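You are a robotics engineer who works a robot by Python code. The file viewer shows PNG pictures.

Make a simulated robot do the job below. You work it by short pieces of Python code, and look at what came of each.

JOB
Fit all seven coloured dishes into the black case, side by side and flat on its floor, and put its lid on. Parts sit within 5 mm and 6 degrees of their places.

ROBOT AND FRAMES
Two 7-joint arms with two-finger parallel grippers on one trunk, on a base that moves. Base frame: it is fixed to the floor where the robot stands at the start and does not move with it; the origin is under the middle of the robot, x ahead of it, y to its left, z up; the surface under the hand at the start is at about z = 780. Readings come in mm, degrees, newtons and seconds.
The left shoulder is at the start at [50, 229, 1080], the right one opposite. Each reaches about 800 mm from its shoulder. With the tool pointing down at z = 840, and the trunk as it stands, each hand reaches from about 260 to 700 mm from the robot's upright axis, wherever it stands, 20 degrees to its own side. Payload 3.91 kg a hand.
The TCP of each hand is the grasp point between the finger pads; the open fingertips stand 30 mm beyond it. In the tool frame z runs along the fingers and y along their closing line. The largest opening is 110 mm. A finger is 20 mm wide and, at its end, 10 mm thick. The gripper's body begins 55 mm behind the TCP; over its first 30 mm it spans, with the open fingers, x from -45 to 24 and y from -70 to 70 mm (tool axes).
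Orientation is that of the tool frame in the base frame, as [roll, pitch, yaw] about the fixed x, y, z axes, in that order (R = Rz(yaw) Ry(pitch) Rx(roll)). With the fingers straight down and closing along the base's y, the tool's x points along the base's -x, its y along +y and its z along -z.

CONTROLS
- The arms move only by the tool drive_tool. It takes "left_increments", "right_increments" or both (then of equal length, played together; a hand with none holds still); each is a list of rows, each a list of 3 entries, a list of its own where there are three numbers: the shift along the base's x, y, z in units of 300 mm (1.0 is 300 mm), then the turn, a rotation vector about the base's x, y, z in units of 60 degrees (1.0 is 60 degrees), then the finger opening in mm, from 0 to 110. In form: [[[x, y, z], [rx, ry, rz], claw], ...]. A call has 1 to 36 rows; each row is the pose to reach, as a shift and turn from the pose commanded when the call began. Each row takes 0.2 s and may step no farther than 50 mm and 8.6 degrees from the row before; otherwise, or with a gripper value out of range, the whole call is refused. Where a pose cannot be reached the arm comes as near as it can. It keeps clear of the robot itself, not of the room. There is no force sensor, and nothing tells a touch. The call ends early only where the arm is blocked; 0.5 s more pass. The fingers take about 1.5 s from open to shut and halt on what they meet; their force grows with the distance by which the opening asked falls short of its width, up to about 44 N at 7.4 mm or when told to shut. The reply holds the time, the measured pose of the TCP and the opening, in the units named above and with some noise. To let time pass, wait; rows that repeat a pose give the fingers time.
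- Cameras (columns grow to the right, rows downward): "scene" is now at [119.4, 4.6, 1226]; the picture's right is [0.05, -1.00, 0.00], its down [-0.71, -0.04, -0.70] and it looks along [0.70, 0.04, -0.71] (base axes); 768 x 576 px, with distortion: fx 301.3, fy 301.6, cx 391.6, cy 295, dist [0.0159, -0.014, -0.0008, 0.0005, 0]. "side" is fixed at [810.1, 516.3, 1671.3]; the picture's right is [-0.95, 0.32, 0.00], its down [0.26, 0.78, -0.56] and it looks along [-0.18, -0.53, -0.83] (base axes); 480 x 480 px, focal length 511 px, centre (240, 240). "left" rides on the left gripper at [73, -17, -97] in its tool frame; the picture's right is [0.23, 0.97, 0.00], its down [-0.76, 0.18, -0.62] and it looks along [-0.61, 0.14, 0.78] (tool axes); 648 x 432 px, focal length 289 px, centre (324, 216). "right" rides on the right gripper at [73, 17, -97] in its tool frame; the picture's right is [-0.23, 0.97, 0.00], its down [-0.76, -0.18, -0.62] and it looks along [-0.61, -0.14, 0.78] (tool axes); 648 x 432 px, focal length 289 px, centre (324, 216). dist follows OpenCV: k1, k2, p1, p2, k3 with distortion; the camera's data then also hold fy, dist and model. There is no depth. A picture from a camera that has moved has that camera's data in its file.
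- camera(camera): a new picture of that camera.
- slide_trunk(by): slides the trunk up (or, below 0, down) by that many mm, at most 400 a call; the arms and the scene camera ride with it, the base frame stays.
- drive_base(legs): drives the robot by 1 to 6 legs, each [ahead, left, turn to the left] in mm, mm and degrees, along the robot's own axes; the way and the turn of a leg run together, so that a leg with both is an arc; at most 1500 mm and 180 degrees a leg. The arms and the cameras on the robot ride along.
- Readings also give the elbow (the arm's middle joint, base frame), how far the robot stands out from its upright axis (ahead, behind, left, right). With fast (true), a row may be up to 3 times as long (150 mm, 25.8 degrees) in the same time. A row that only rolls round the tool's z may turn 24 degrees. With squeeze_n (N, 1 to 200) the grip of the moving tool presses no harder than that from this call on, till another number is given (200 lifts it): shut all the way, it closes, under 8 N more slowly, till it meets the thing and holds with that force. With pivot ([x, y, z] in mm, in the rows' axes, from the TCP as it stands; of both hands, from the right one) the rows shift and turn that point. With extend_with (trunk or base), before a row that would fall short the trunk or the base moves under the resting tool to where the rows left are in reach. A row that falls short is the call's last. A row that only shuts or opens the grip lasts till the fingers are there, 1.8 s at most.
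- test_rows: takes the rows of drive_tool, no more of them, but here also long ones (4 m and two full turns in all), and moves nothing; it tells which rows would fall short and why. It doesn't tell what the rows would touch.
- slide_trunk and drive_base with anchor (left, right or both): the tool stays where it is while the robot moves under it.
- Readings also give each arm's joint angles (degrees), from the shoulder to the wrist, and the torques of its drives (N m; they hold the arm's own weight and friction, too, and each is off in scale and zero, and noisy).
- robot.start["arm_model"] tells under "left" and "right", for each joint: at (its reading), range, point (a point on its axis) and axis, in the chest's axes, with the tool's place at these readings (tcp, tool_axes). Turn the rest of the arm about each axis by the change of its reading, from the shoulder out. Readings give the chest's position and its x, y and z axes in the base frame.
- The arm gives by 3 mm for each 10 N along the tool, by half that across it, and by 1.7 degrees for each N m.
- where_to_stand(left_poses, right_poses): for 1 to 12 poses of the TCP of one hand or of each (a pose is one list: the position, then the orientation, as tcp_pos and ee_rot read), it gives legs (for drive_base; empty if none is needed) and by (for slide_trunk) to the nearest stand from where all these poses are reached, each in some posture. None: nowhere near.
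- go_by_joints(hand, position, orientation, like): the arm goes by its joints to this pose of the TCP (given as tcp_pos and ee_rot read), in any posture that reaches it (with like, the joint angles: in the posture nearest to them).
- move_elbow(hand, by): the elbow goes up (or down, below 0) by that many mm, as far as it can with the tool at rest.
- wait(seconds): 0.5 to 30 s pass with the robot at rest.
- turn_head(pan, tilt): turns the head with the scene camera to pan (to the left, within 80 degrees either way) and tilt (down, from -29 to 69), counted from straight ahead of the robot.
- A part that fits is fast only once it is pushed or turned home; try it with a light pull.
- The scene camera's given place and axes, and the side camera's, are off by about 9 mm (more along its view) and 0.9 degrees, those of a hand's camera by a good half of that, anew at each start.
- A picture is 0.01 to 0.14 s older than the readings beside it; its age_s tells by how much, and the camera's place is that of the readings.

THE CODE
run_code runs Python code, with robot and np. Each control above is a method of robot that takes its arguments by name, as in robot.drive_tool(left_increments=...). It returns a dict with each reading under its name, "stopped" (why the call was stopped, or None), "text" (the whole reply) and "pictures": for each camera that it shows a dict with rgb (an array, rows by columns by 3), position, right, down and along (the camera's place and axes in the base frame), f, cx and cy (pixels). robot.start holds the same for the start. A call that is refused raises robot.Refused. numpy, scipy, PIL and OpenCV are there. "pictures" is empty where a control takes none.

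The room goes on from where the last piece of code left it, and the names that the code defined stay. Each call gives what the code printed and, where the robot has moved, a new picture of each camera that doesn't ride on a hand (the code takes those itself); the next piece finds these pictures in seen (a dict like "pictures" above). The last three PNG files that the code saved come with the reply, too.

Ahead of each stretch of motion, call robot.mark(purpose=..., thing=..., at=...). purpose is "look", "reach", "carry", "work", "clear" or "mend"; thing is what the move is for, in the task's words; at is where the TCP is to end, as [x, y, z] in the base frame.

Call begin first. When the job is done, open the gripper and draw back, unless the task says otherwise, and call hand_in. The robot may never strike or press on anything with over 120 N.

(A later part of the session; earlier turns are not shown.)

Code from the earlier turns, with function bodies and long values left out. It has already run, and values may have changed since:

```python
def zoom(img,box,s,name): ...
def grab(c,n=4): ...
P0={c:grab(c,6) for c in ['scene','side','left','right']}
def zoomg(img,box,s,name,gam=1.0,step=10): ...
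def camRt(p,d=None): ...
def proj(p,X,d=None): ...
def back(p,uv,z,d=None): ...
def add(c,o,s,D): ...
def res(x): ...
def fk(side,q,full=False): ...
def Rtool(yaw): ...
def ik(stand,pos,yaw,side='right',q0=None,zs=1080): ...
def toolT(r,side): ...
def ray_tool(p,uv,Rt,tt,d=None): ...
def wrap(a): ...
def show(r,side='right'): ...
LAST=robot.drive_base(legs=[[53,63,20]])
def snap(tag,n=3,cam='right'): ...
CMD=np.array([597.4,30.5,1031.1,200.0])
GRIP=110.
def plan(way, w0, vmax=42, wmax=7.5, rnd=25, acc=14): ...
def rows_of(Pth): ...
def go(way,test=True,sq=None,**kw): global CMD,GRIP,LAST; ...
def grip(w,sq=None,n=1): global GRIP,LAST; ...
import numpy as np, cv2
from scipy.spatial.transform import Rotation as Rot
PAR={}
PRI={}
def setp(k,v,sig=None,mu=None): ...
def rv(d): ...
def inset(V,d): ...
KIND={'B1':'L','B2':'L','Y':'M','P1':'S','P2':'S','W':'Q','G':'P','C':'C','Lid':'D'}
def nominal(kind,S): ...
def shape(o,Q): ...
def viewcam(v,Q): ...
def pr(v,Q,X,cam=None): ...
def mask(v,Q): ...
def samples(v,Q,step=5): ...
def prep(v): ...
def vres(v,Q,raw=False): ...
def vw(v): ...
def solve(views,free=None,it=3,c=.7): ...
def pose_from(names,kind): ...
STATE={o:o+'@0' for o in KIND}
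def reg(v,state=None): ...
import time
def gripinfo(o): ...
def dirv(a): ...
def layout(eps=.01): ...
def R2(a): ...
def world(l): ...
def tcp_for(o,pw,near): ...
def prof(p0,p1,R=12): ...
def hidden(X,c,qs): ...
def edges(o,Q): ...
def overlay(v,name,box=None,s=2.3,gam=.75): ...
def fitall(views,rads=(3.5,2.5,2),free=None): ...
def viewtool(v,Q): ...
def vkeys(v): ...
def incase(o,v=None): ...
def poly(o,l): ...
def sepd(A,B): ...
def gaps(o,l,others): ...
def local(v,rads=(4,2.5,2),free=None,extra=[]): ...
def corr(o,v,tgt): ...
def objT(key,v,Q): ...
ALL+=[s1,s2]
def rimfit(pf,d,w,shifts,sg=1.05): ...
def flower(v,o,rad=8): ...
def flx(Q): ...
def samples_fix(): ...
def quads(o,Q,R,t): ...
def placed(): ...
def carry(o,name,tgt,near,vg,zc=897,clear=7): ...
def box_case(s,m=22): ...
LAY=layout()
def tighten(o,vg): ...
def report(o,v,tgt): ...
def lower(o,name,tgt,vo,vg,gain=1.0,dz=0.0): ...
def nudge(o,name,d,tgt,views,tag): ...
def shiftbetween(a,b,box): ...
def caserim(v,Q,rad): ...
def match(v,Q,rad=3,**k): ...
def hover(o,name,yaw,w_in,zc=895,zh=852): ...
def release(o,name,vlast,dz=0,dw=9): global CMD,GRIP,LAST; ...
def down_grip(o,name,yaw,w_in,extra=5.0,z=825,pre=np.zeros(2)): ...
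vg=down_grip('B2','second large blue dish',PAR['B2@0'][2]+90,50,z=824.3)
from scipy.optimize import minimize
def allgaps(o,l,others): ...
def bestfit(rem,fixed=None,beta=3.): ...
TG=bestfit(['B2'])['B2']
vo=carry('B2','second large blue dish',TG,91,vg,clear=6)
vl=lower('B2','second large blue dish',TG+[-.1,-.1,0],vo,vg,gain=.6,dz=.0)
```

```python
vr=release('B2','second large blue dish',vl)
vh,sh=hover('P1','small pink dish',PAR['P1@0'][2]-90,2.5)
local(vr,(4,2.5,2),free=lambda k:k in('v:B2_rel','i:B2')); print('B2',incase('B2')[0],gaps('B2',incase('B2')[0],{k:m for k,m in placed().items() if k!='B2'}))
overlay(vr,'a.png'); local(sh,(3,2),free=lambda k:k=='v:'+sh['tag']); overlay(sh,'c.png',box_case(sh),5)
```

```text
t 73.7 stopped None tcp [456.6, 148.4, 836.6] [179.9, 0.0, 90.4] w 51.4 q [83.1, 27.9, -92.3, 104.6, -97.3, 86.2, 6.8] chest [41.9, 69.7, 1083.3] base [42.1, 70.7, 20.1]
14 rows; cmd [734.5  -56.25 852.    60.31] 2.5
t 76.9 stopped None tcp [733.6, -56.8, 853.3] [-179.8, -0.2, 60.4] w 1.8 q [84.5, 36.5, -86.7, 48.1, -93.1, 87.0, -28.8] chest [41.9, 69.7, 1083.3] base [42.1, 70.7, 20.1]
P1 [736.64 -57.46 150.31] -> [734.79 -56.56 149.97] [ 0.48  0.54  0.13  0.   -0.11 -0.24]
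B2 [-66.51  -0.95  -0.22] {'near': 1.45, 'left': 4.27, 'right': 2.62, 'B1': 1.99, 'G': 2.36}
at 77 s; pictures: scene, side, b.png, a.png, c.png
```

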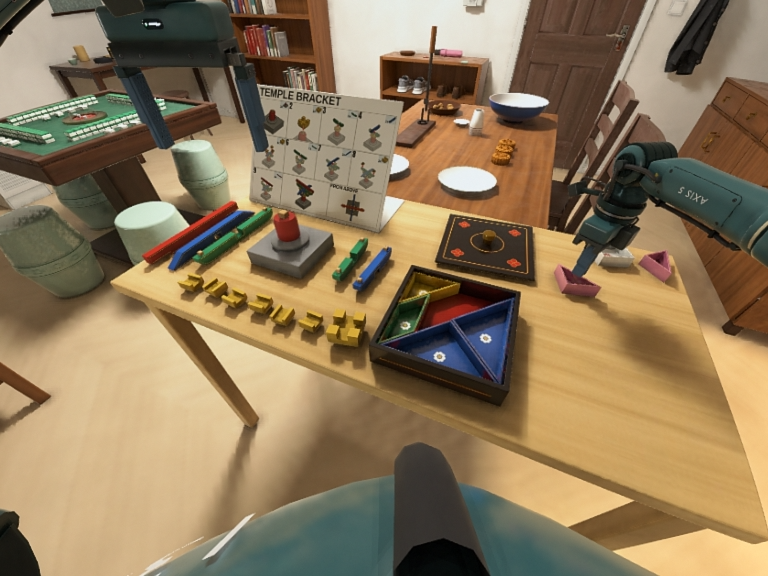

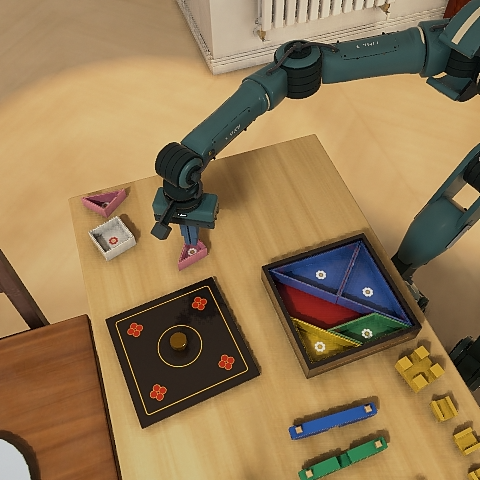

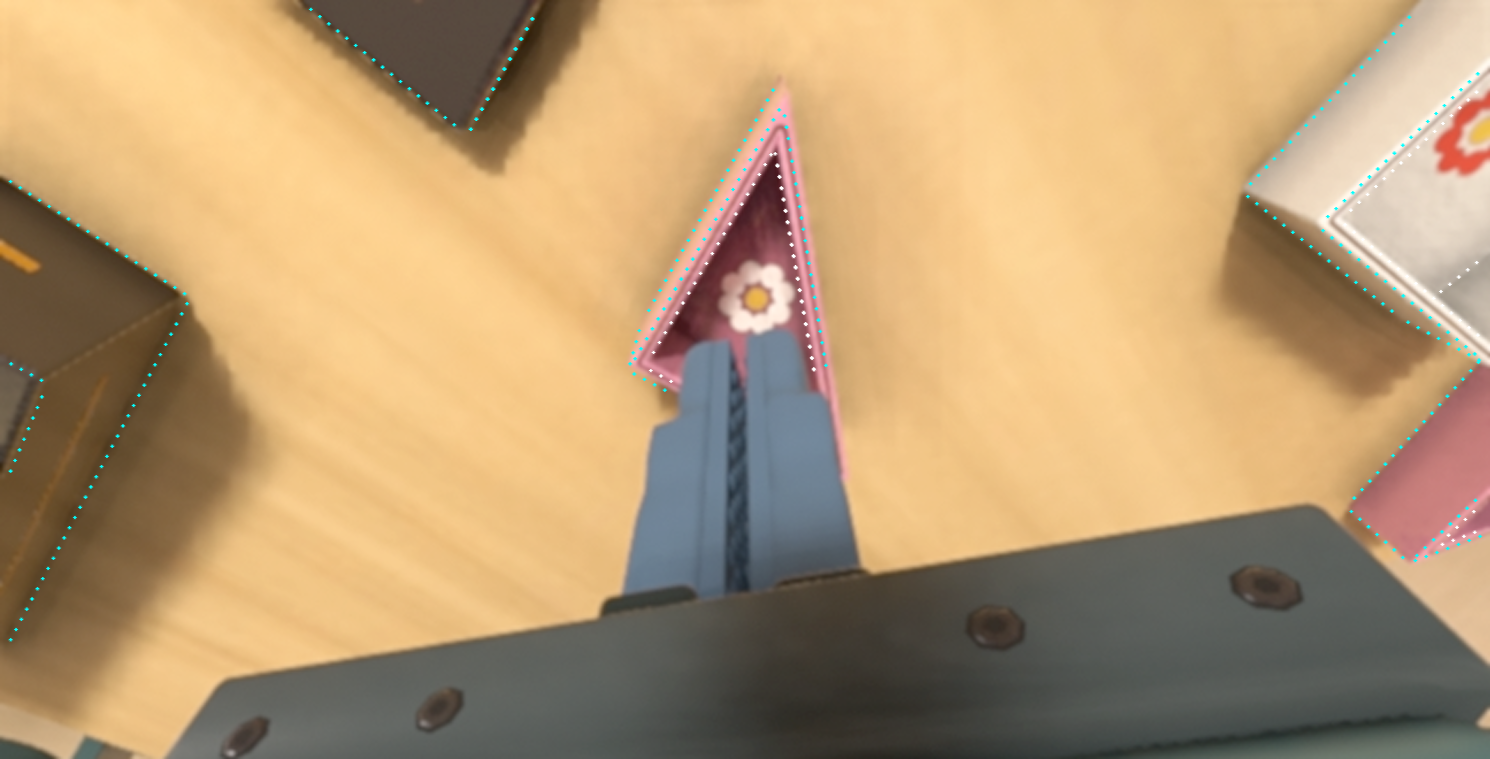

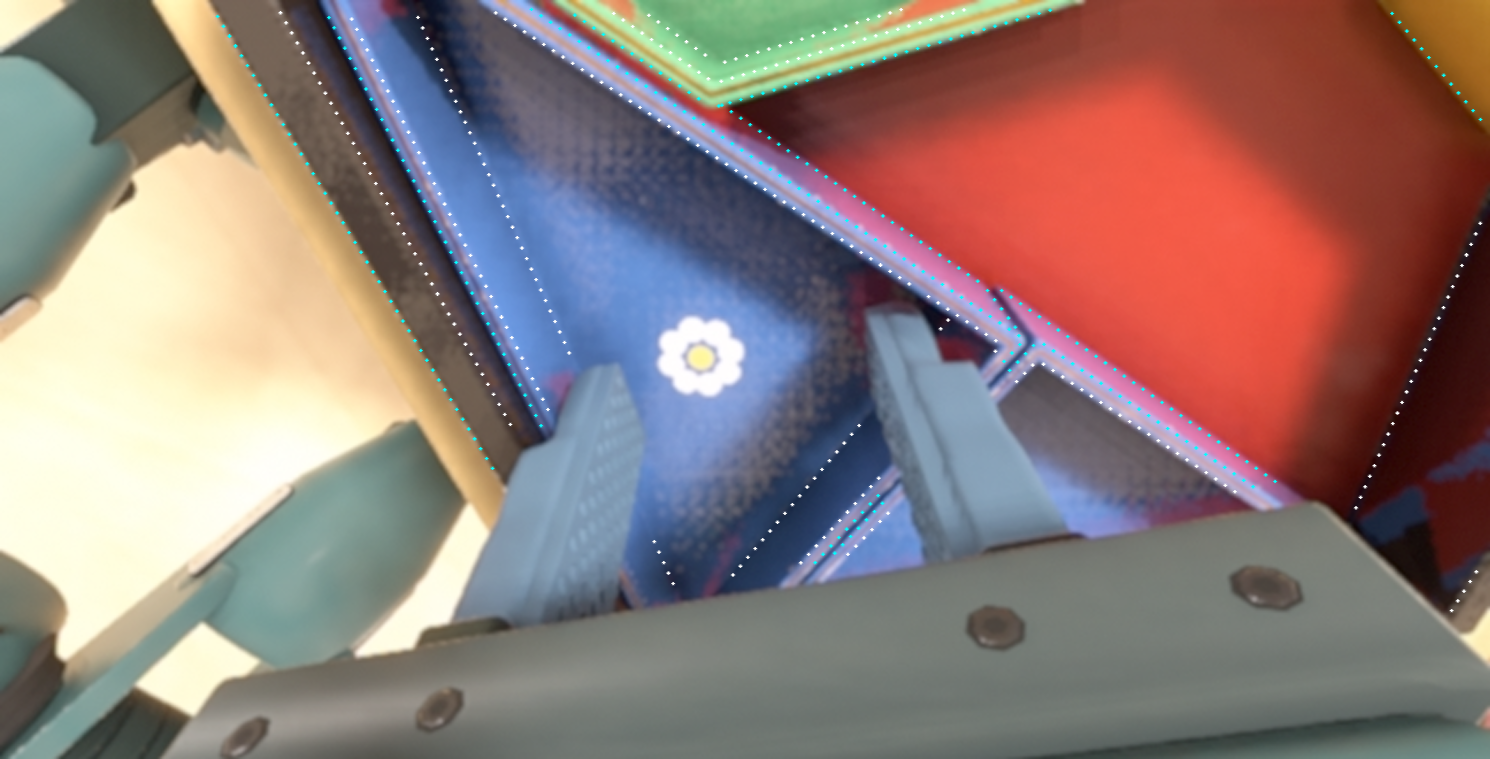

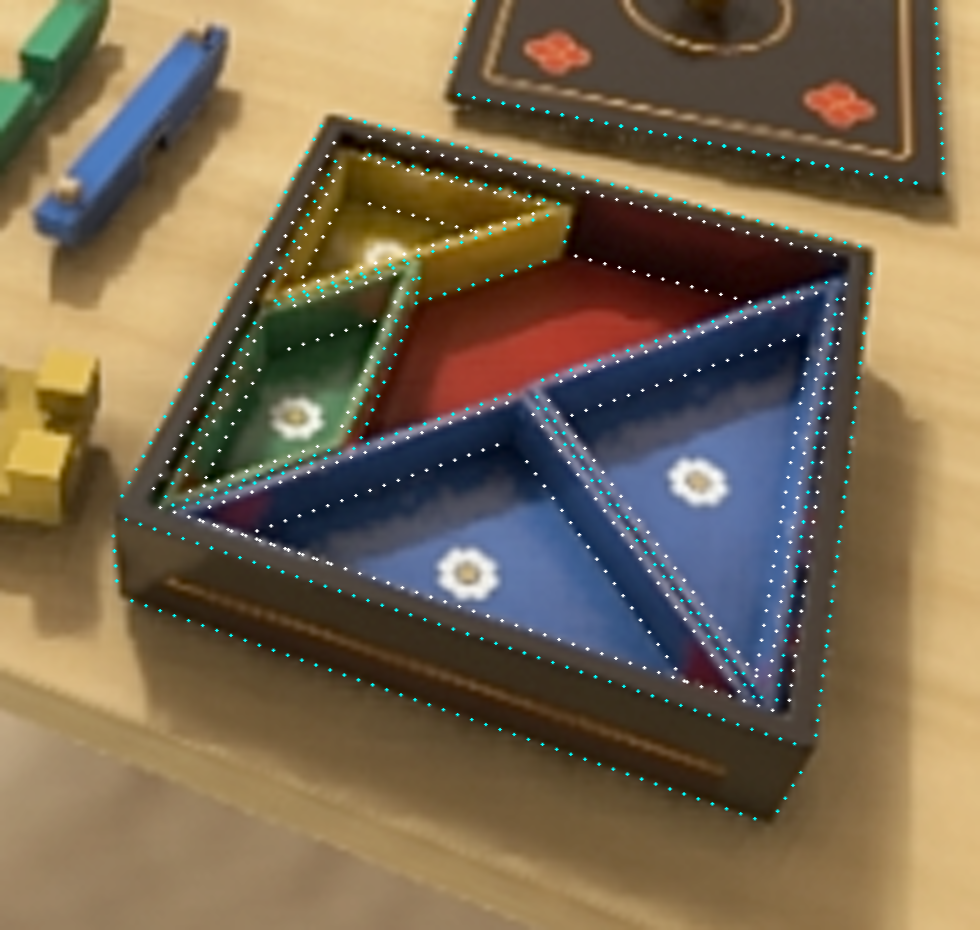

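```python
def gripper_block(s):
    # rough mask of the right arm in a fixed camera's picture
    r=LAST; R,t=toolT(r,'right'); el=np.array(r['right_elbow']); wr=t-190*R[:,2]; out=[]
    def hull(X): return cv2.convexHull(np.clip(pr(s,PAR,X),-2000,3000).astype(np.int32)).reshape(-1,2).tolist()
    def bx(xs,ys,zs): return np.array([[a,b,c] for a in xs for b in ys for c in zs])@R.T+t
    w=r['right_gripper_width']/2+17
    out.append(hull(bx((-13,13),(-w,w),(32,-56)))); out.append(hull(bx((-50,32),(-75,75),(-52,-125)))); out.append(hull(bx((30,105),(-10,45),(-78,-140))))
    cube=np.array([[a,b,c] for a in(-1,1) for b in(-1,1) for c in(-1,1)])*52.
    out.append(hull(np.vstack([wr+cube,t-130*R[:,2]+cube*.8]))); out.append(hull(np.vstack([wr+cube,el+cube])))
    return out
sh['block']=gripper_block(sh); ALL.append(sh)
s2=reg(snap('P1_hover_side',4,'side')); s2['block']=gripper_block(s2); ALL.append(s2)
for k in ('i:B1','i:G','i:Y','i:B2'): PRI[k]=(PAR[k].copy(),np.array([3.,3,3]))
t0=time.time(); SD=fitall(ALL,(2.5,2)); print(time.time()-t0)
for k in SD:
    if not k.startswith('v:'): print(k,PAR[k],SD[k])
for x in ALL:
    if x['name']=='right': print(x['tag'].ljust(9),len(vres(x,PAR)),np.median(np.abs(vres(x,PAR))).round(2),PAR.get('v:'+x['tag']))
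Pl=placed()
for o in Pl: print(o,Pl[o],gaps(o,Pl[o],{k:m for k,m in Pl.items() if k!=o}))
overlay(vh,'a.png'); print(viewtool(vh,PAR)[1],CMD)
```

```text
81.13865041732788
cam:scene [-4.78  2.59  6.26 -0.14 -0.7   0.33 -0.23] [0.53 0.55 0.97 0.06 0.06 0.05 0.19]
dish [200.08   1.12   3.01  27.4    3.78] [0.35 0.05 0.01 0.06 0.08]
case [108.89 100.71  47.12  12.19] [0.08 0.08 0.13 0.14]
lid [109.45  11.77  11.91] [0.11 0.23 0.29]
zt [778.44] [0.24]
B1@0 [ 612.18 -127.28   15.65] [0.2  0.22 0.1 ]
B2@0 [ 742.89 -173.95  -31.74] [0.21 0.21 0.08]
Y@0 [434.76 -87.18 131.5 ] [0.17 0.16 0.07]
P1@0 [735.94 -56.73 150.53] [0.2  0.2  0.15]
P2@0 [ 883.39 -237.23   84.66] [0.3  0.32 0.24]
W@0 [ 885.28 -139.22   63.24] [0.28 0.3  0.17]
G@0 [ 459.12 -224.67  -17.13] [0.21 0.2  0.12]
C@0 [512.69 153.21   1.46] [0.17 0.16 0.05]
Lid@0 [815.29 135.94   5.79] [0.28 0.26 0.08]
cam:side [-3.54  0.97  4.97  0.43  0.72 -0.69 -0.15] [1.34 1.28 2.49 0.07 0.07 0.04 0.25]
cam:left [ 0.04 -2.7   0.89  0.3   0.5  -0.25 -0.12] [0.93 1.1  1.38 0.14 0.13 0.11 0.27]
cam:right [-2.29  3.04  2.82  0.47 -0.54 -0.08 -0.12] [0.18 0.19 0.25 0.03 0.03 0.03 0.08]
B1@1 [596.59 -59.53  15.69] [0.18 0.18 0.09]
h:B1 [  1.7   10.94 -89.15 -43.21  -0.03  -0.16] [0.17 0.16 0.14 0.26 0.48 0.45]
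i:B1 [514.65  86.31  91.05] [0.16 0.17 0.06]
h:G [   1.41   -0.23 -180.1   -45.63    0.14    0.07] [0.18 0.18 0.12 0.22 0.11 0.11]
i:G [486.21 226.97   1.45] [0.2  0.19 0.1 ]
h:Y [  1.65   6.17 -90.02 -45.33  -0.02  -0.25] [0.16 0.16 0.1  0.21 0.11 0.11]
i:Y [577.05 221.12  46.07] [0.24 0.23 0.09]
h:B2 [  3.35  10.17 -89.14 -45.13  -0.22  -0.06] [0.16 0.15 0.08 0.21 0.11 0.11]
i:B2 [445.88 150.72   1.06] [0.19 0.2  0.11]
start_r   226 0.21 [ 0.28 -0.36 -0.19 -0.1   0.03  0.  ]
A_high    332 0.31 [-0.27  0.3   0.39  0.    0.03  0.06]
B1_hover  236 0.23 [-0.09  0.32 -0.23 -0.02 -0.04  0.  ]
B1_in     241 0.31 [-0.13 -0.27 -0.8   0.02 -0.06  0.  ]
B1_lift   311 0.31 [-0.1   0.46  0.57 -0.03 -0.    0.07]
B1_over   169 0.21 [ 0.33 -0.23  0.29 -0.02 -0.    0.02]
B1_low    121 0.28 [-0.5   0.12 -0.54  0.03  0.01 -0.03]
B1_rel    137 0.32 [-0.39  0.53 -0.24 -0.05 -0.    0.03]
G_hover   62 0.25 [ 0.03 -0.47 -0.28 -0.    0.03  0.04]
G_grip    56 0.26 [-0.15  0.16  0.04  0.01  0.    0.01]
G_over    235 0.28 [ 0.07 -0.24  0.02 -0.   -0.01 -0.02]
G_low     172 0.18 [ 0.75 -0.08  0.58  0.01  0.02  0.05]
G_n1      171 0.14 [ 0.85 -0.06  0.45  0.03  0.04  0.03]
G_rel     180 0.2 [-0.18  0.11  0.42  0.02  0.03  0.04]
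Y_hover   134 0.25 [-0.6   0.31  0.1  -0.02 -0.07 -0.05]
Y_grip    118 0.17 [ 0.05 -0.01  0.17 -0.01 -0.02 -0.01]
Y_over    320 0.26 [-0.14  0.33 -0.2  -0.01 -0.04 -0.09]
Y_low     223 0.25 [-0.12 -0.37 -0.06 -0.01 -0.04 -0.01]
Y_rel     235 0.24 [-0.53 -0.42  0.13  0.01 -0.04 -0.01]
B2_hover  137 0.58 [-0.04 -0.05  0.18 -0.   -0.01  0.03]
B2_grip   167 0.43 [-0.05  0.26 -0.   -0.01 -0.02 -0.1 ]
B2_over   185 0.44 [-0.24 -0.33  0.11 -0.01 -0.   -0.01]
B2_low    166 0.24 [ 0.18 -0.13  0.44  0.02 -0.    0.03]
B2_rel    165 0.32 [ 0.19 -0.14 -0.81  0.    0.03  0.  ]
P1_hover  222 0.29 [ 0.88  0.17 -0.37  0.04 -0.05 -0.09]
B1 [  0.25 -66.92  89.6 ] {'far': 3.36, 'near': 3.41, 'right': 0.87, 'B2': 2.13}
B2 [-66.85  -0.79  -0.4 ] {'near': 0.95, 'left': 3.95, 'right': 2.82, 'B1': 2.13, 'G': 2.15}
Y [66.07 66.25 44.61] {'far': 2.2, 'left': 1.8, 'G': 1.65}
G [-24.59  74.41  -0.01] {'near': 3.8, 'left': 2.4, 'B2': 2.15, 'Y': 1.65}
[733.36 -56.36 852.24] [734.5  -56.25 852.    60.31]
at 77 s; pictures: a.png
```

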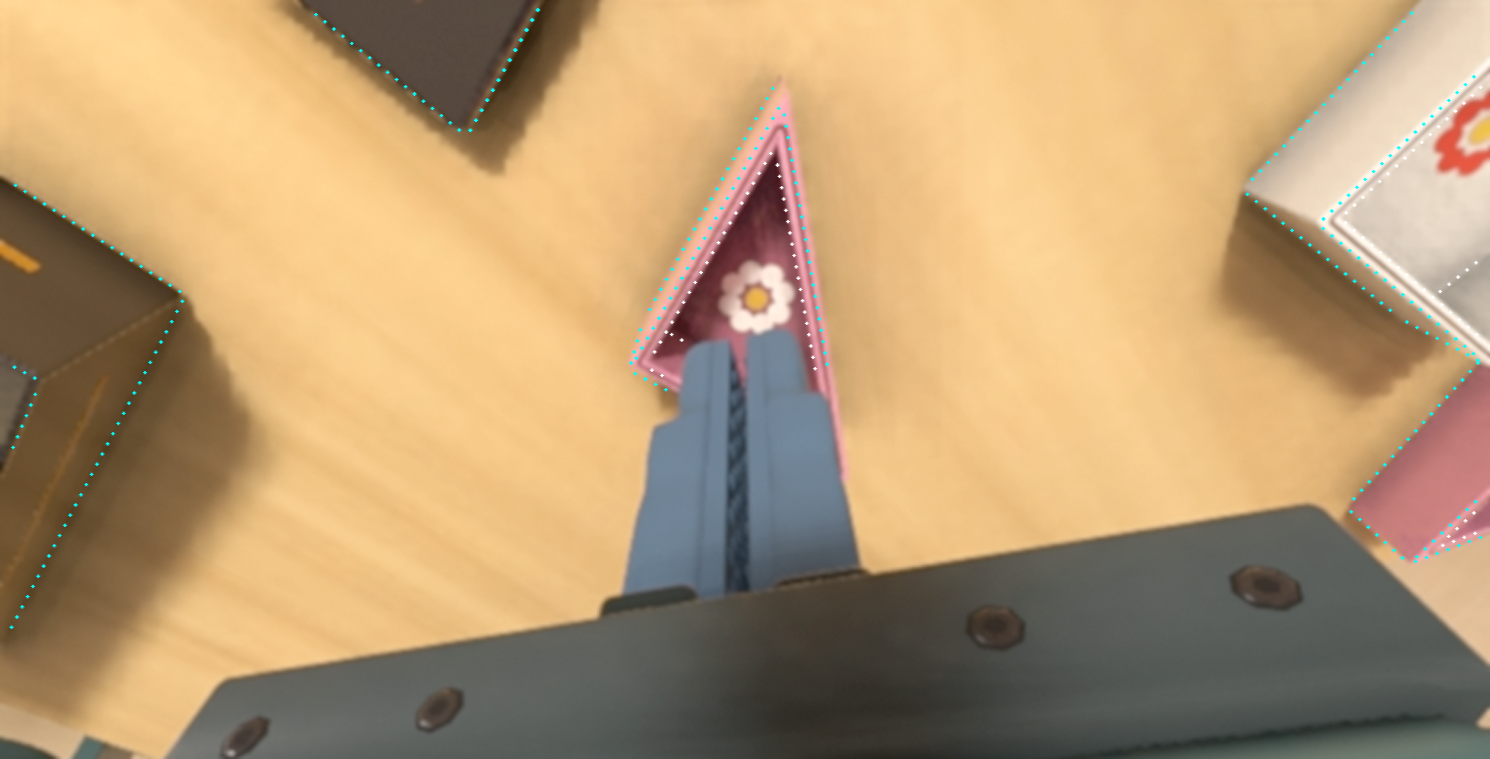

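```python
LAY=layout(.003)
vg=down_grip('P1','small pink dish',PAR['P1@0'][2]-90,2.5,z=822,pre=np.array([.6,0]))
```

```text
4 rows; cmd [733.69 -56.73 822.    60.53] 2.5
t 78.0 stopped None tcp [733.8, -57.3, 824.3] [-179.9, -0.2, 60.4] w 1.8 q [81.6, 36.0, -87.0, 47.0, -93.5, 83.9, -29.3] chest [41.9, 69.7, 1083.3] base [42.1, 70.7, 20.1]
t 83.2 stopped None tcp [733.7, -57.2, 824.3] [-179.9, -0.2, 60.4] w 11.8 q [81.6, 36.0, -87.0, 47.0, -93.5, 83.9, -29.3] chest [41.9, 69.7, 1083.3] base [42.1, 70.7, 20.1]
contact expected 10.053389642610426
before [  1.51  -1.72  90.13 -44.46   0.     0.  ]
held [  1.73  -2.42  87.11 -44.41  -0.1    0.28] [-0.37  0.39 -0.16  0.04 -0.03 -0.05]
    ob 2 [ 0.6 -1.9 -1.6 -1.7 -1.6 -1.3 -1.4 -1.5 -1.  -1.3 -1.1 -0.9 -0.7 -1.1]
    rc 0 [-0.6]
    rc 1 [-0.7 -0.3  0.1  0.3]
    rc 2 [-0.4 -0.2  0.   0.3  0.5  0.7  1.   1.4]
    ov 0 [-0.4  1.5  1.6  1.2 -2. ]
    ov 2 [-1.   2.4]
at 83 s; pictures: scene, side, a.png
```

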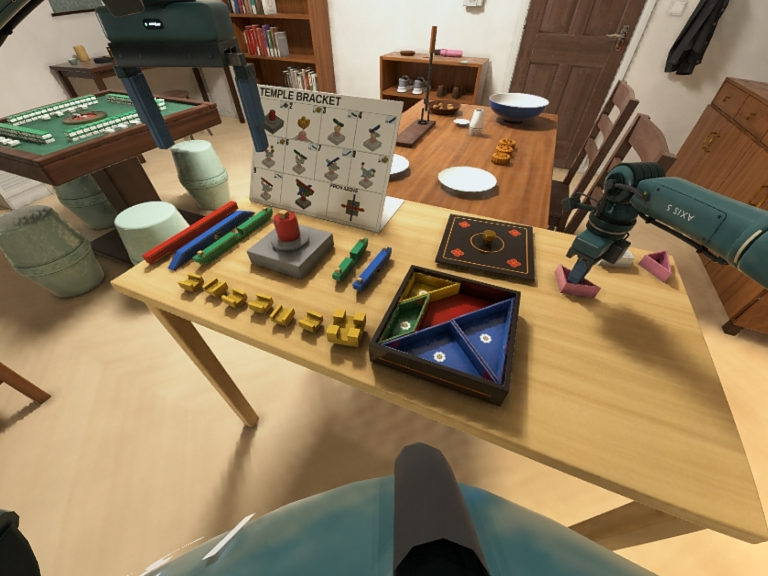

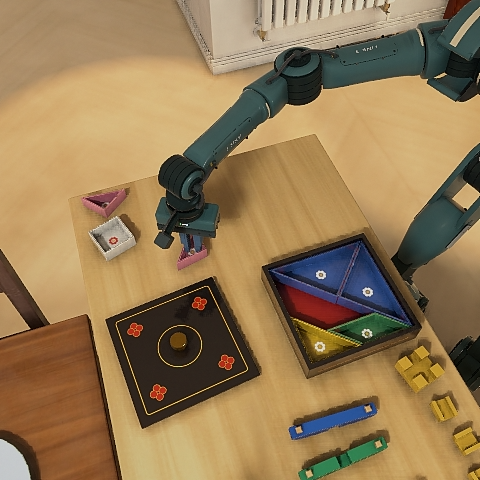

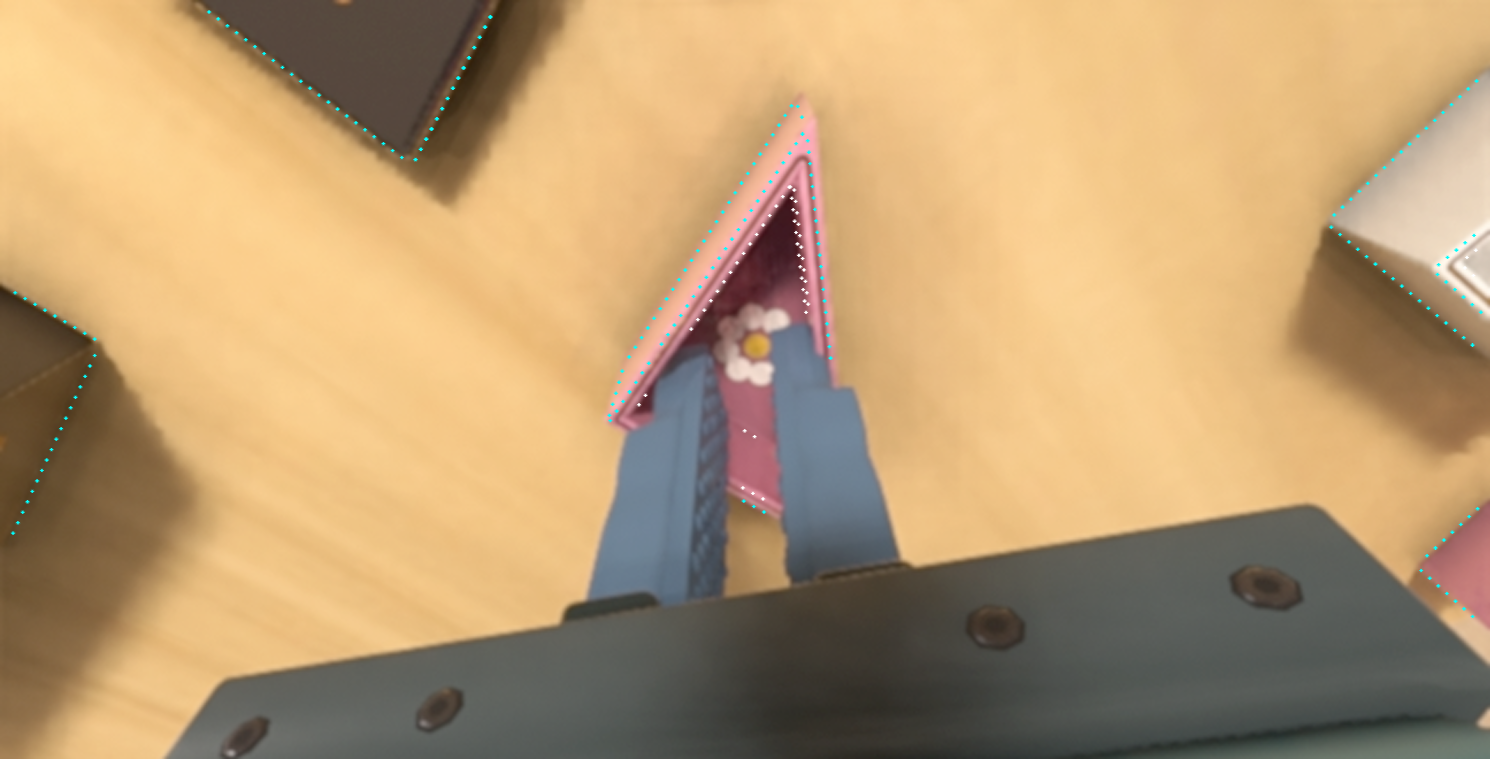

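```python
def flx2(Q): return np.array([0,0,Q['dish'][4]])
def yellow_dot(v,guess,r=6):
    x0,y0=int(guess[0])-r-2,int(guess[1])-r-2; im=v['rgb'][y0:y0+2*r+5,x0:x0+2*r+5].astype(float)
    s=(im[...,0]+im[...,1])/2-im[...,2]; s=np.clip(s-(s.max()+np.median(s))/2,0,None); yy,xx=np.mgrid[:s.shape[0],:s.shape[1]]
    return np.array([x0+.5+(xx*s).sum()/s.sum(),y0+.5+(yy*s).sum()/s.sum()])
uv=yellow_dot(vg,np.array([757,346])/2.3); print(uv*2.3)
vg['pts']=[('P1',flx2,uv,.4)]
PRI['h:P1'][1][:3]=[5,5,10]; PRI['h:P1'][1][3:]=[.5,1,1]
for k in range(2): local(vg,(4,3,2)); print(PAR['h:P1'])
for e in vg['M']:
    if e['o']=='P1': print('   ',e['nm'],e['i'],e['off'].round(1)[:14])
print(vres(vg,PAR)[-2:])
overlay(vg,'a.png',(240,20,420,250),5)
```

```text
[757.63 345.7 ]
[  2.45  -3.31  86.09 -44.23  -0.72   0.93]
[  2.47  -3.32  86.08 -44.23  -0.73   0.9 ]
    ob 2 [-0.3 -0.  -0.1  0.2 -0.1  0.1 -0.  -0.  -0.4 -0.  -0.1  0.2 -0.3 -0.3]
    rc 0 [0.3]
    rc 1 [ 0.1 -0.  -0.1 -0.1]
    rc 2 [ 0.3  0.2  0.1 -0.  -0.2 -0.3 -0.5]
    ov 0 [-0.9 -0.7  0.7  0.7  0.4]
    ov 2 [-0.7 -0.7]
[0.29 0.48]
at 83 s; pictures: a.png
```

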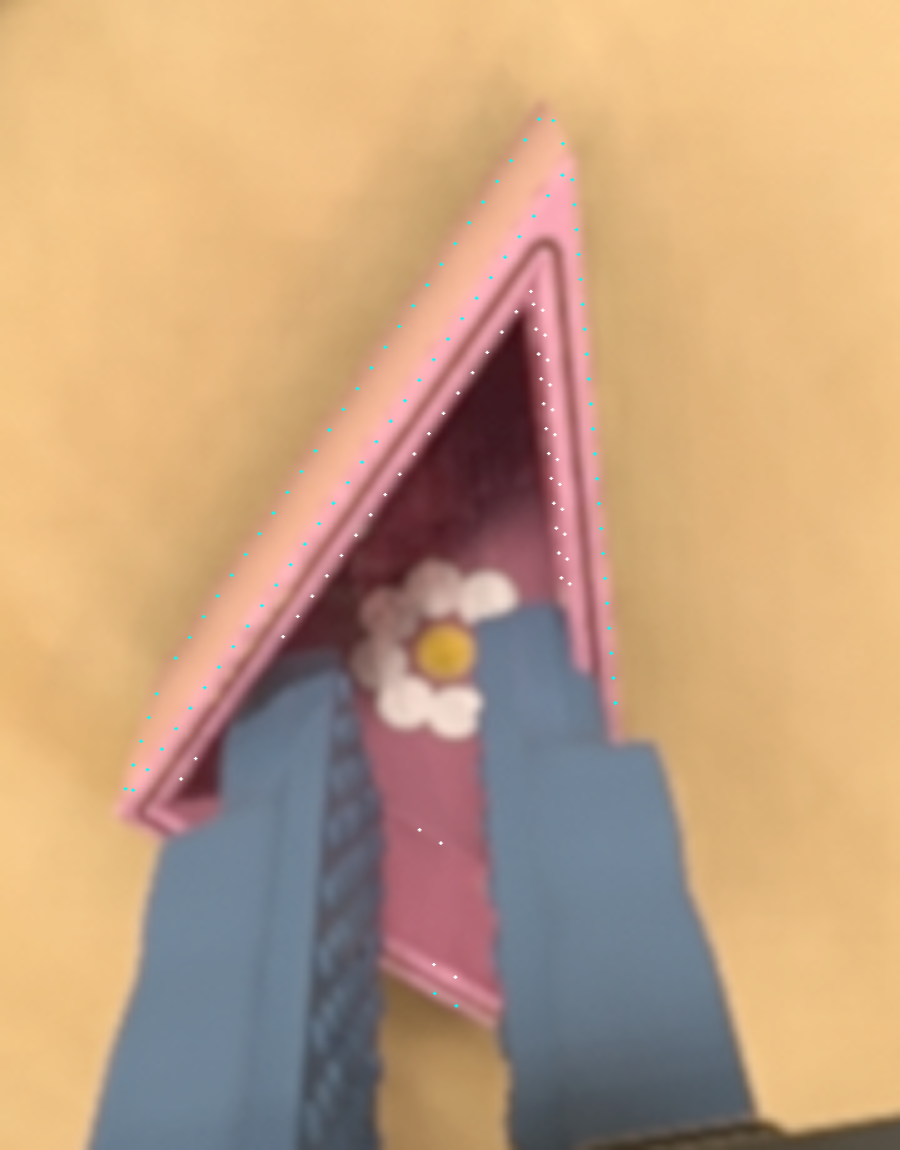

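```python
L3=bestfit(['P1','P2','W'])
TG=L3['P1']+[-1.0,.4,0]; EN=L3['P1']+[1.2,-.6,0]
print(gaps('P1',TG,placed()),gaps('P1',EN,placed()))
vo=carry('P1','small pink dish',EN,184,vg,clear=2)
```

```text
P1 [ -0.49  32.94 270.  ] {'B1': 2.98, 'B2': 2.14, 'Y': 3.72, 'G': 2.02, 'W': 2.17}
P2 [ 83.08 -50.02 180.  ] {'far': 2.07, 'right': 3.38, 'B1': 2.2, 'Y': 3.92, 'W': 2.19}
W [49.61 -0.21  0.  ] {'far': 2.66, 'B1': 1.47, 'B2': 2.81, 'Y': 1.47, 'G': 2.96, 'P1': 2.17, 'P2': 2.19}
{'B1': 3.97, 'B2': 1.71, 'Y': 4.15, 'G': 1.62} {'B1': 1.72, 'B2': 2.57, 'Y': 3.29, 'G': 2.62}
23 rows; cmd [515.35 182.49 871.78 185.38] 17.753389642610426
t 88.2 stopped None tcp [515.7, 181.3, 871.5] [180.0, 0.3, -174.5] w 11.8 q [86.7, 21.5, -89.0, 88.1, -93.3, 89.6, -98.8] chest [40.6, 70.0, 1082.1] base [42.1, 70.7, 20.1]
held [  2.73  -2.22  86.82 -44.47  -0.21  -1.34] view [-0.66  0.31  0.25  0.01  0.02 -0.1 ]
in case [  0.6   31.13 -89.25] target [  0.71  32.34 270.  ] z 826.7970072185317 tilt 1.1104863430263745 {'B1': 1.06, 'B2': 1.06, 'Y': 3.93, 'G': 3.23} tool [515.23 182.38 871.28]
at 88 s; pictures: scene, side, a.png, b.png
```

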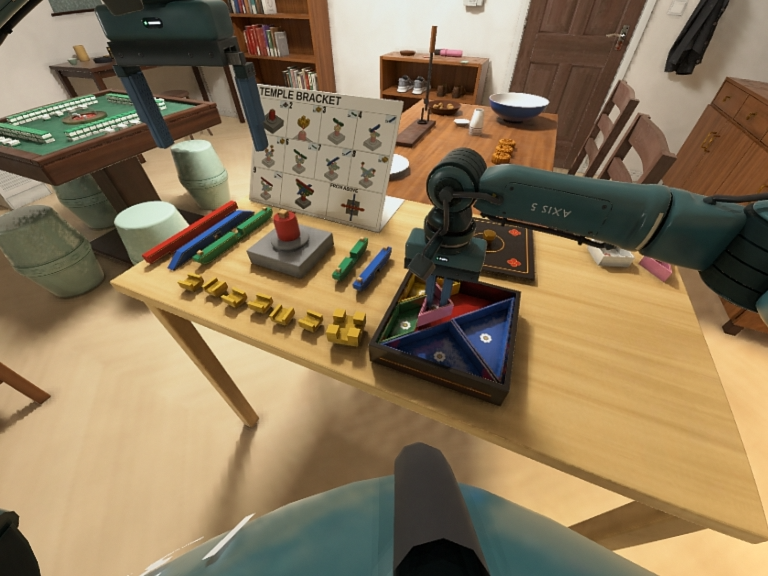

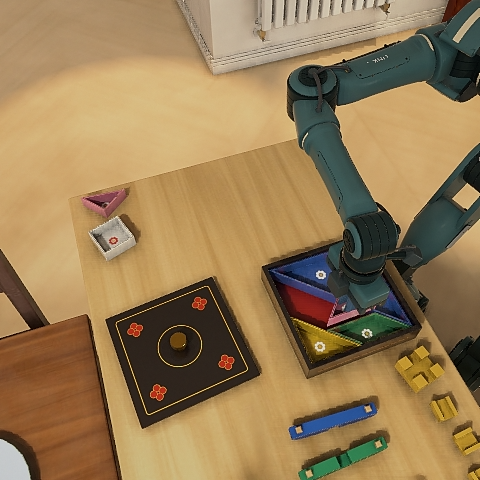

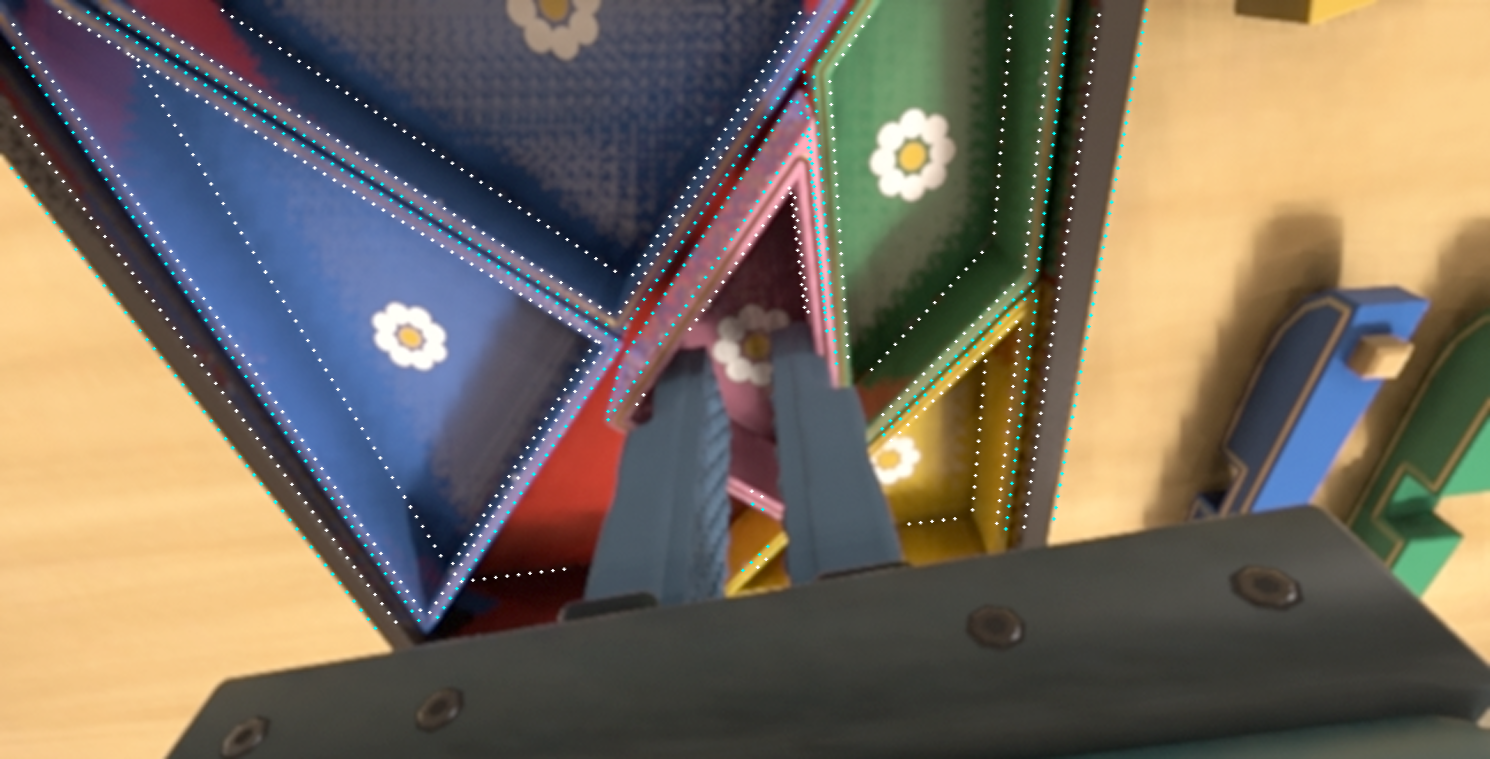

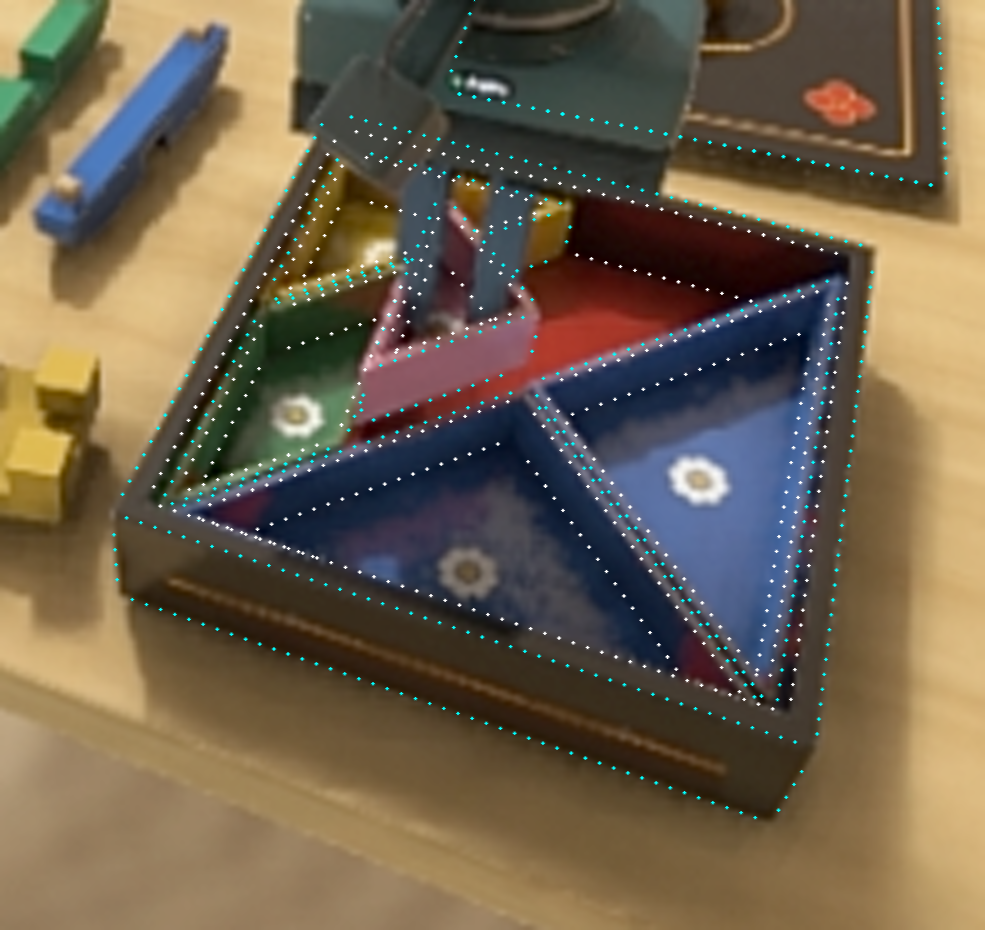

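```python
hfix=np.array([2.4,-3.1,86.15,-44.3,-.4,.45]); setp('h:P1',hfix,[.05,.05,.05,.05,.02,.02])
local(vo,(3,2),free=lambda k:k=='v:P1_over'); report('P1',vo,EN)
def lower2(o,name,en,tgt,vo,gain=.7,dz=0.,hfree=False,extra=[]):
    d=corr(o,vo,en); d2=corr(o,vo,tgt); print('corr',d,d2)
    T1=CMD+[d[0]*gain,d[1]*gain,0,d[3]*gain]; T2=T1+[d2[0]-d[0],d2[1]-d[1],d2[2]+dz,0]
    robot.mark(purpose='carry',thing=name,at=[float(x) for x in T2[:3]])
    go([[T1[0],T1[1],CMD[2]-3,T1[3],GRIP],[T1[0],T1[1],T2[2]+18,T1[3],GRIP],[T2[0],T2[1],T2[2]+4,T2[3],GRIP],[*T2,GRIP]],vmax=7,acc=3.5,rnd=2)
    v=reg(snap(o+'_low')); ALL.append(v)
    local(v,(5,3,2),free=lambda k:k=='v:'+v['tag']); report(o,v,tgt); overlay(v,'a.png'); return v
EN=np.array([.4,32.7,270.]); TG=np.array([-1.2,33.2,270.]); print(gaps('P1',EN,placed()),gaps('P1',TG,placed()))
vl=lower2('P1','small pink dish',EN,TG,vo)
```

```text
held [  2.4   -3.1   86.15 -44.3   -0.4    0.45] view [-0.65  0.29  0.23  0.01  0.02 -0.11]
in case [  0.87  32.01 -89.92] target [  0.71  32.34 270.  ] above floor 36.33 {'B1': 1.61, 'B2': 2.38, 'Y': 3.38, 'G': 2.89} tool [515.24 182.36 871.27]
{'B1': 2.19, 'B2': 2.6, 'Y': 3.26, 'G': 2.27} {'B1': 3.67, 'B2': 1.81, 'Y': 4.04, 'G': 1.77}
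corr [ -0.49   0.68 -36.33  -0.08] [ -2.1    1.14 -36.33  -0.08]
8 rows; cmd [513.39 183.42 835.45 185.32] 17.753389642610426
t 90.1 stopped None tcp [514.3, 183.6, 835.4] [179.9, 0.2, -174.7] w 11.9 q [83.3, 21.2, -91.1, 87.5, -96.3, 86.2, -98.7] chest [40.6, 70.0, 1082.1] base [42.1, 70.7, 20.1]
held [  2.4   -3.1   86.15 -44.3   -0.4    0.45] view [-0.36 -0.68  0.26 -0.02 -0.01 -0.02]
in case [ -1.09  32.56 -90.01] target [ -1.2  33.2 270. ] above floor -0.08 {'B1': 3.14, 'B2': 1.44, 'Y': 4.42, 'G': 2.41} tool [513.34 182.81 834.84]
at 90 s; pictures: scene, side, a.png
```

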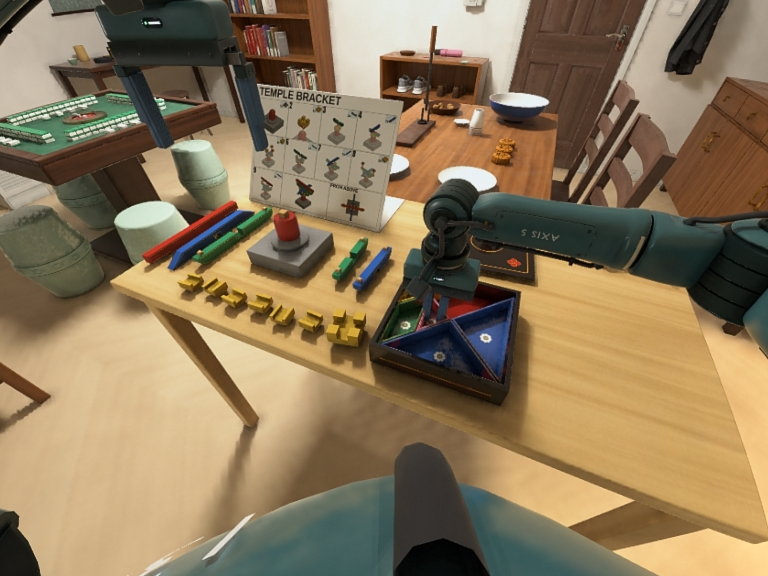

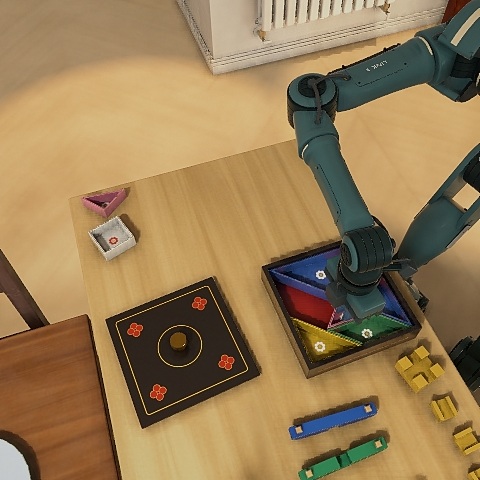

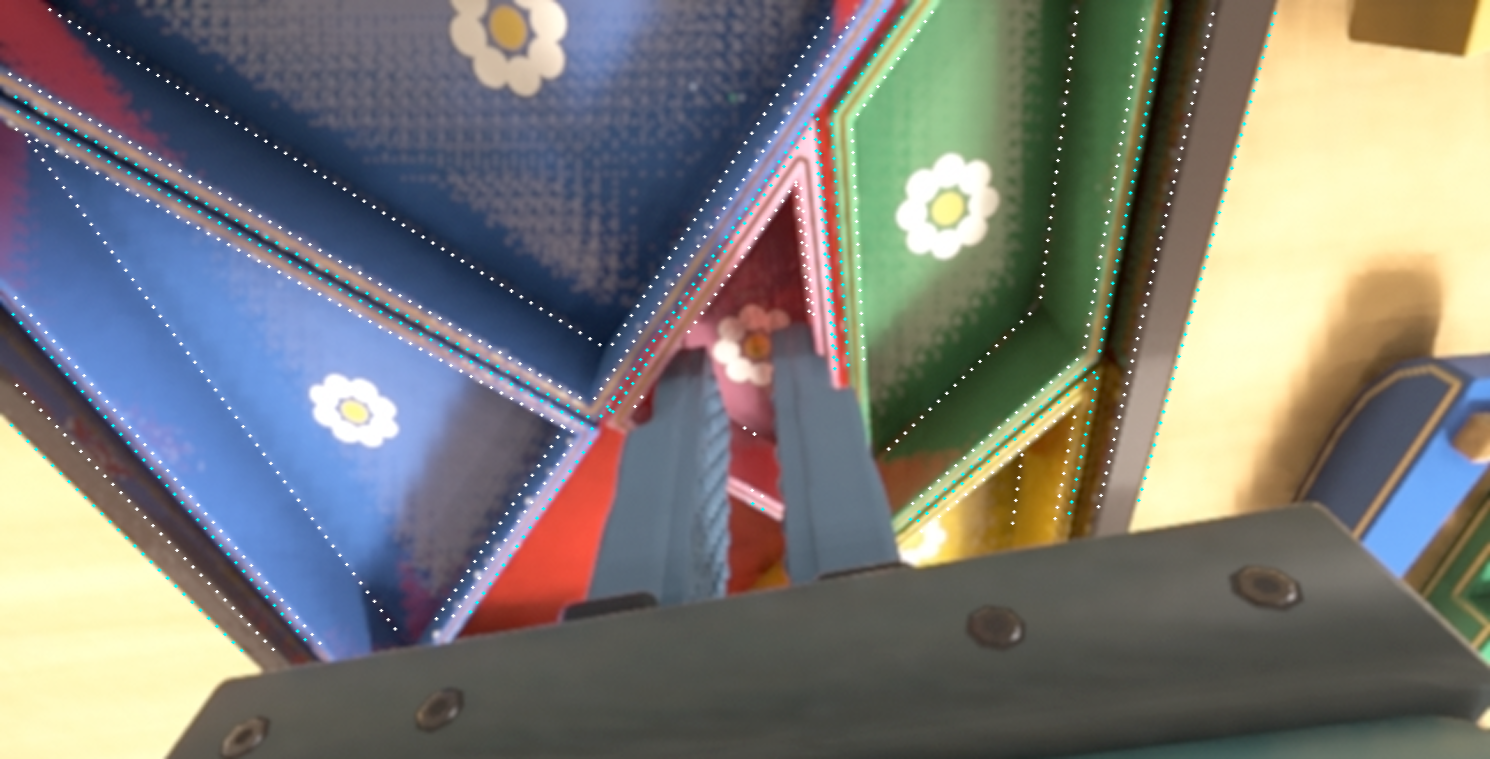

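```python
vr=release('P1','small pink dish',vl)
go([[CMD[0],CMD[1],895,CMD[3],GRIP]],acc=12)
vu=reg(snap('P1_up')); ALL.append(vu)
robot.mark(purpose='reach',thing='second small pink dish',at=[883.,-235.,823.])
LAST=robot.drive_base(legs=[[46,-93.5,23]],anchor='right'); print(LAST['text'])
```

```text
t 90.7 stopped None tcp [512.9, 182.6, 836.2] [179.9, 0.2, -174.7] w 2.1 q [83.4, 21.2, -91.0, 87.5, -96.2, 86.3, -98.7] chest [40.5, 70.0, 1082.1] base [42.1, 70.7, 20.1]
5 rows; cmd [513.39 183.42 895.   185.32] 2.9000000000000004
t 92.8 stopped None tcp [514.0, 181.9, 894.6] [179.9, 0.2, -174.7] w 2.1 q [88.6, 21.6, -87.5, 88.6, -91.6, 91.9, -98.3] chest [40.5, 70.0, 1082.1] base [42.1, 70.7, 20.1]
clock: 96.7
left_tcp_pos: [330.3, 539.3, 1114.6]
left_ee_rot: [179.9, 0.1, -136.7]
left_gripper_width: 109.8
left_joint angles: [110.2, 38.0, -79.9, 74.6, -79.6, 115.6, -139.5]
left_joint torques: [15.49, -2.58, 5.92, -0.56, 0.12, 0.0, -0.03]
left_elbow: [63.8, 506.5, 1171.9]
right_tcp_pos: [514.1, 182.4, 894.5]
right_ee_rot: [179.9, -0.1, -174.2]
right_gripper_width: 2.1
right_joint angles: [89.2, 42.4, -88.0, 116.1, -89.8, 91.4, -68.8]
right_joint torques: [13.54, 0.56, 6.86, 0.26, 0.15, -0.03, -0.02]
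right_elbow: [630.4, -94.4, 1078.2]
trunk travel left (down, up): [-299.0, 204.0]
robot x, y, heading: [127.3, 15.8, 43.4]
stands out: [555.0, 295.0, 471.0, 482.0]
chest position: [129.1, 14.2, 1080.6]
chest axes: [[0.7288, 0.6847, 0.0002], [-0.6847, 0.7288, -0.0001], [-0.0002, 0.0, 1.0]]
head pan, tilt: [2.9, 45.2]
at 97 s; pictures: scene, side
```

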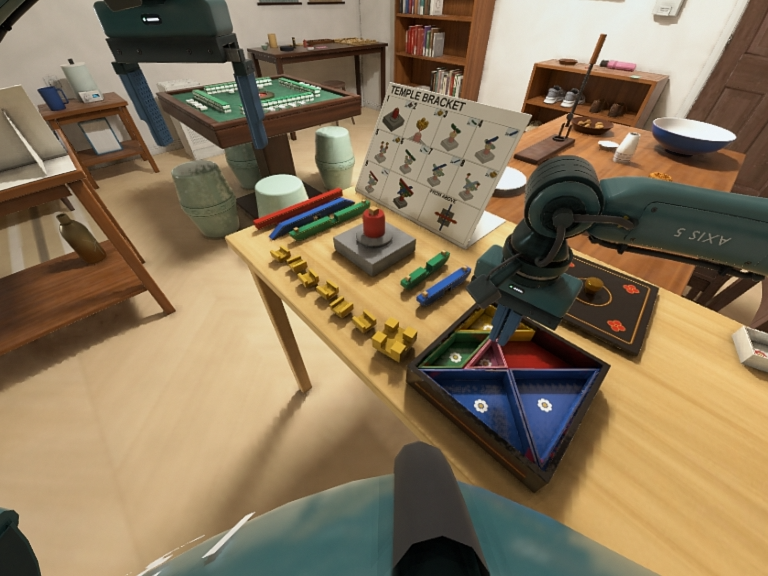

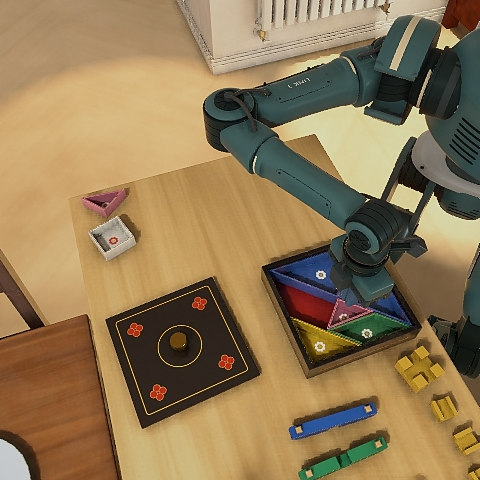

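```python
vb=reg(snap('B_up')); 
local(vu,(4,2.5,2),free=lambda k:k in('v:P1_up','i:P1'),extra=[vr]); 
PRI['v:B_up'][1][:]=[3,3,1,.1,.1,.5]
local(vb,(6,4,2.5,2),free=lambda k:k=='v:B_up'); print(PAR['v:P1_up'],PAR['v:B_up'],viewtool(vb,PAR)[1],Rot.from_matrix(viewtool(vb,PAR)[0]).as_euler('xyz',degrees=True))
print('P1',incase('P1')[0]); overlay(vb,'a.png')
sA=[x for x in ALL if x['tag']=='G_hover_scene'][0]
zoomg(P0['scene']['rgb'],(400,50,540,220),5,'b.png',.7); zoomg(sA['rgb'],(530,60,700,270),5,'c.png',.7)
```

```text
[-0.32 -0.25 -0.3  -0.    0.01 -0.06] [-0.71 -0.23 -0.28  0.01  0.02 -0.15] [513.79 182.45 894.26] [ 179.82   -0.17 -174.3 ]
P1 [  0.08  32.09 -88.66]
at 97 s; pictures: a.png, b.png, c.png
```

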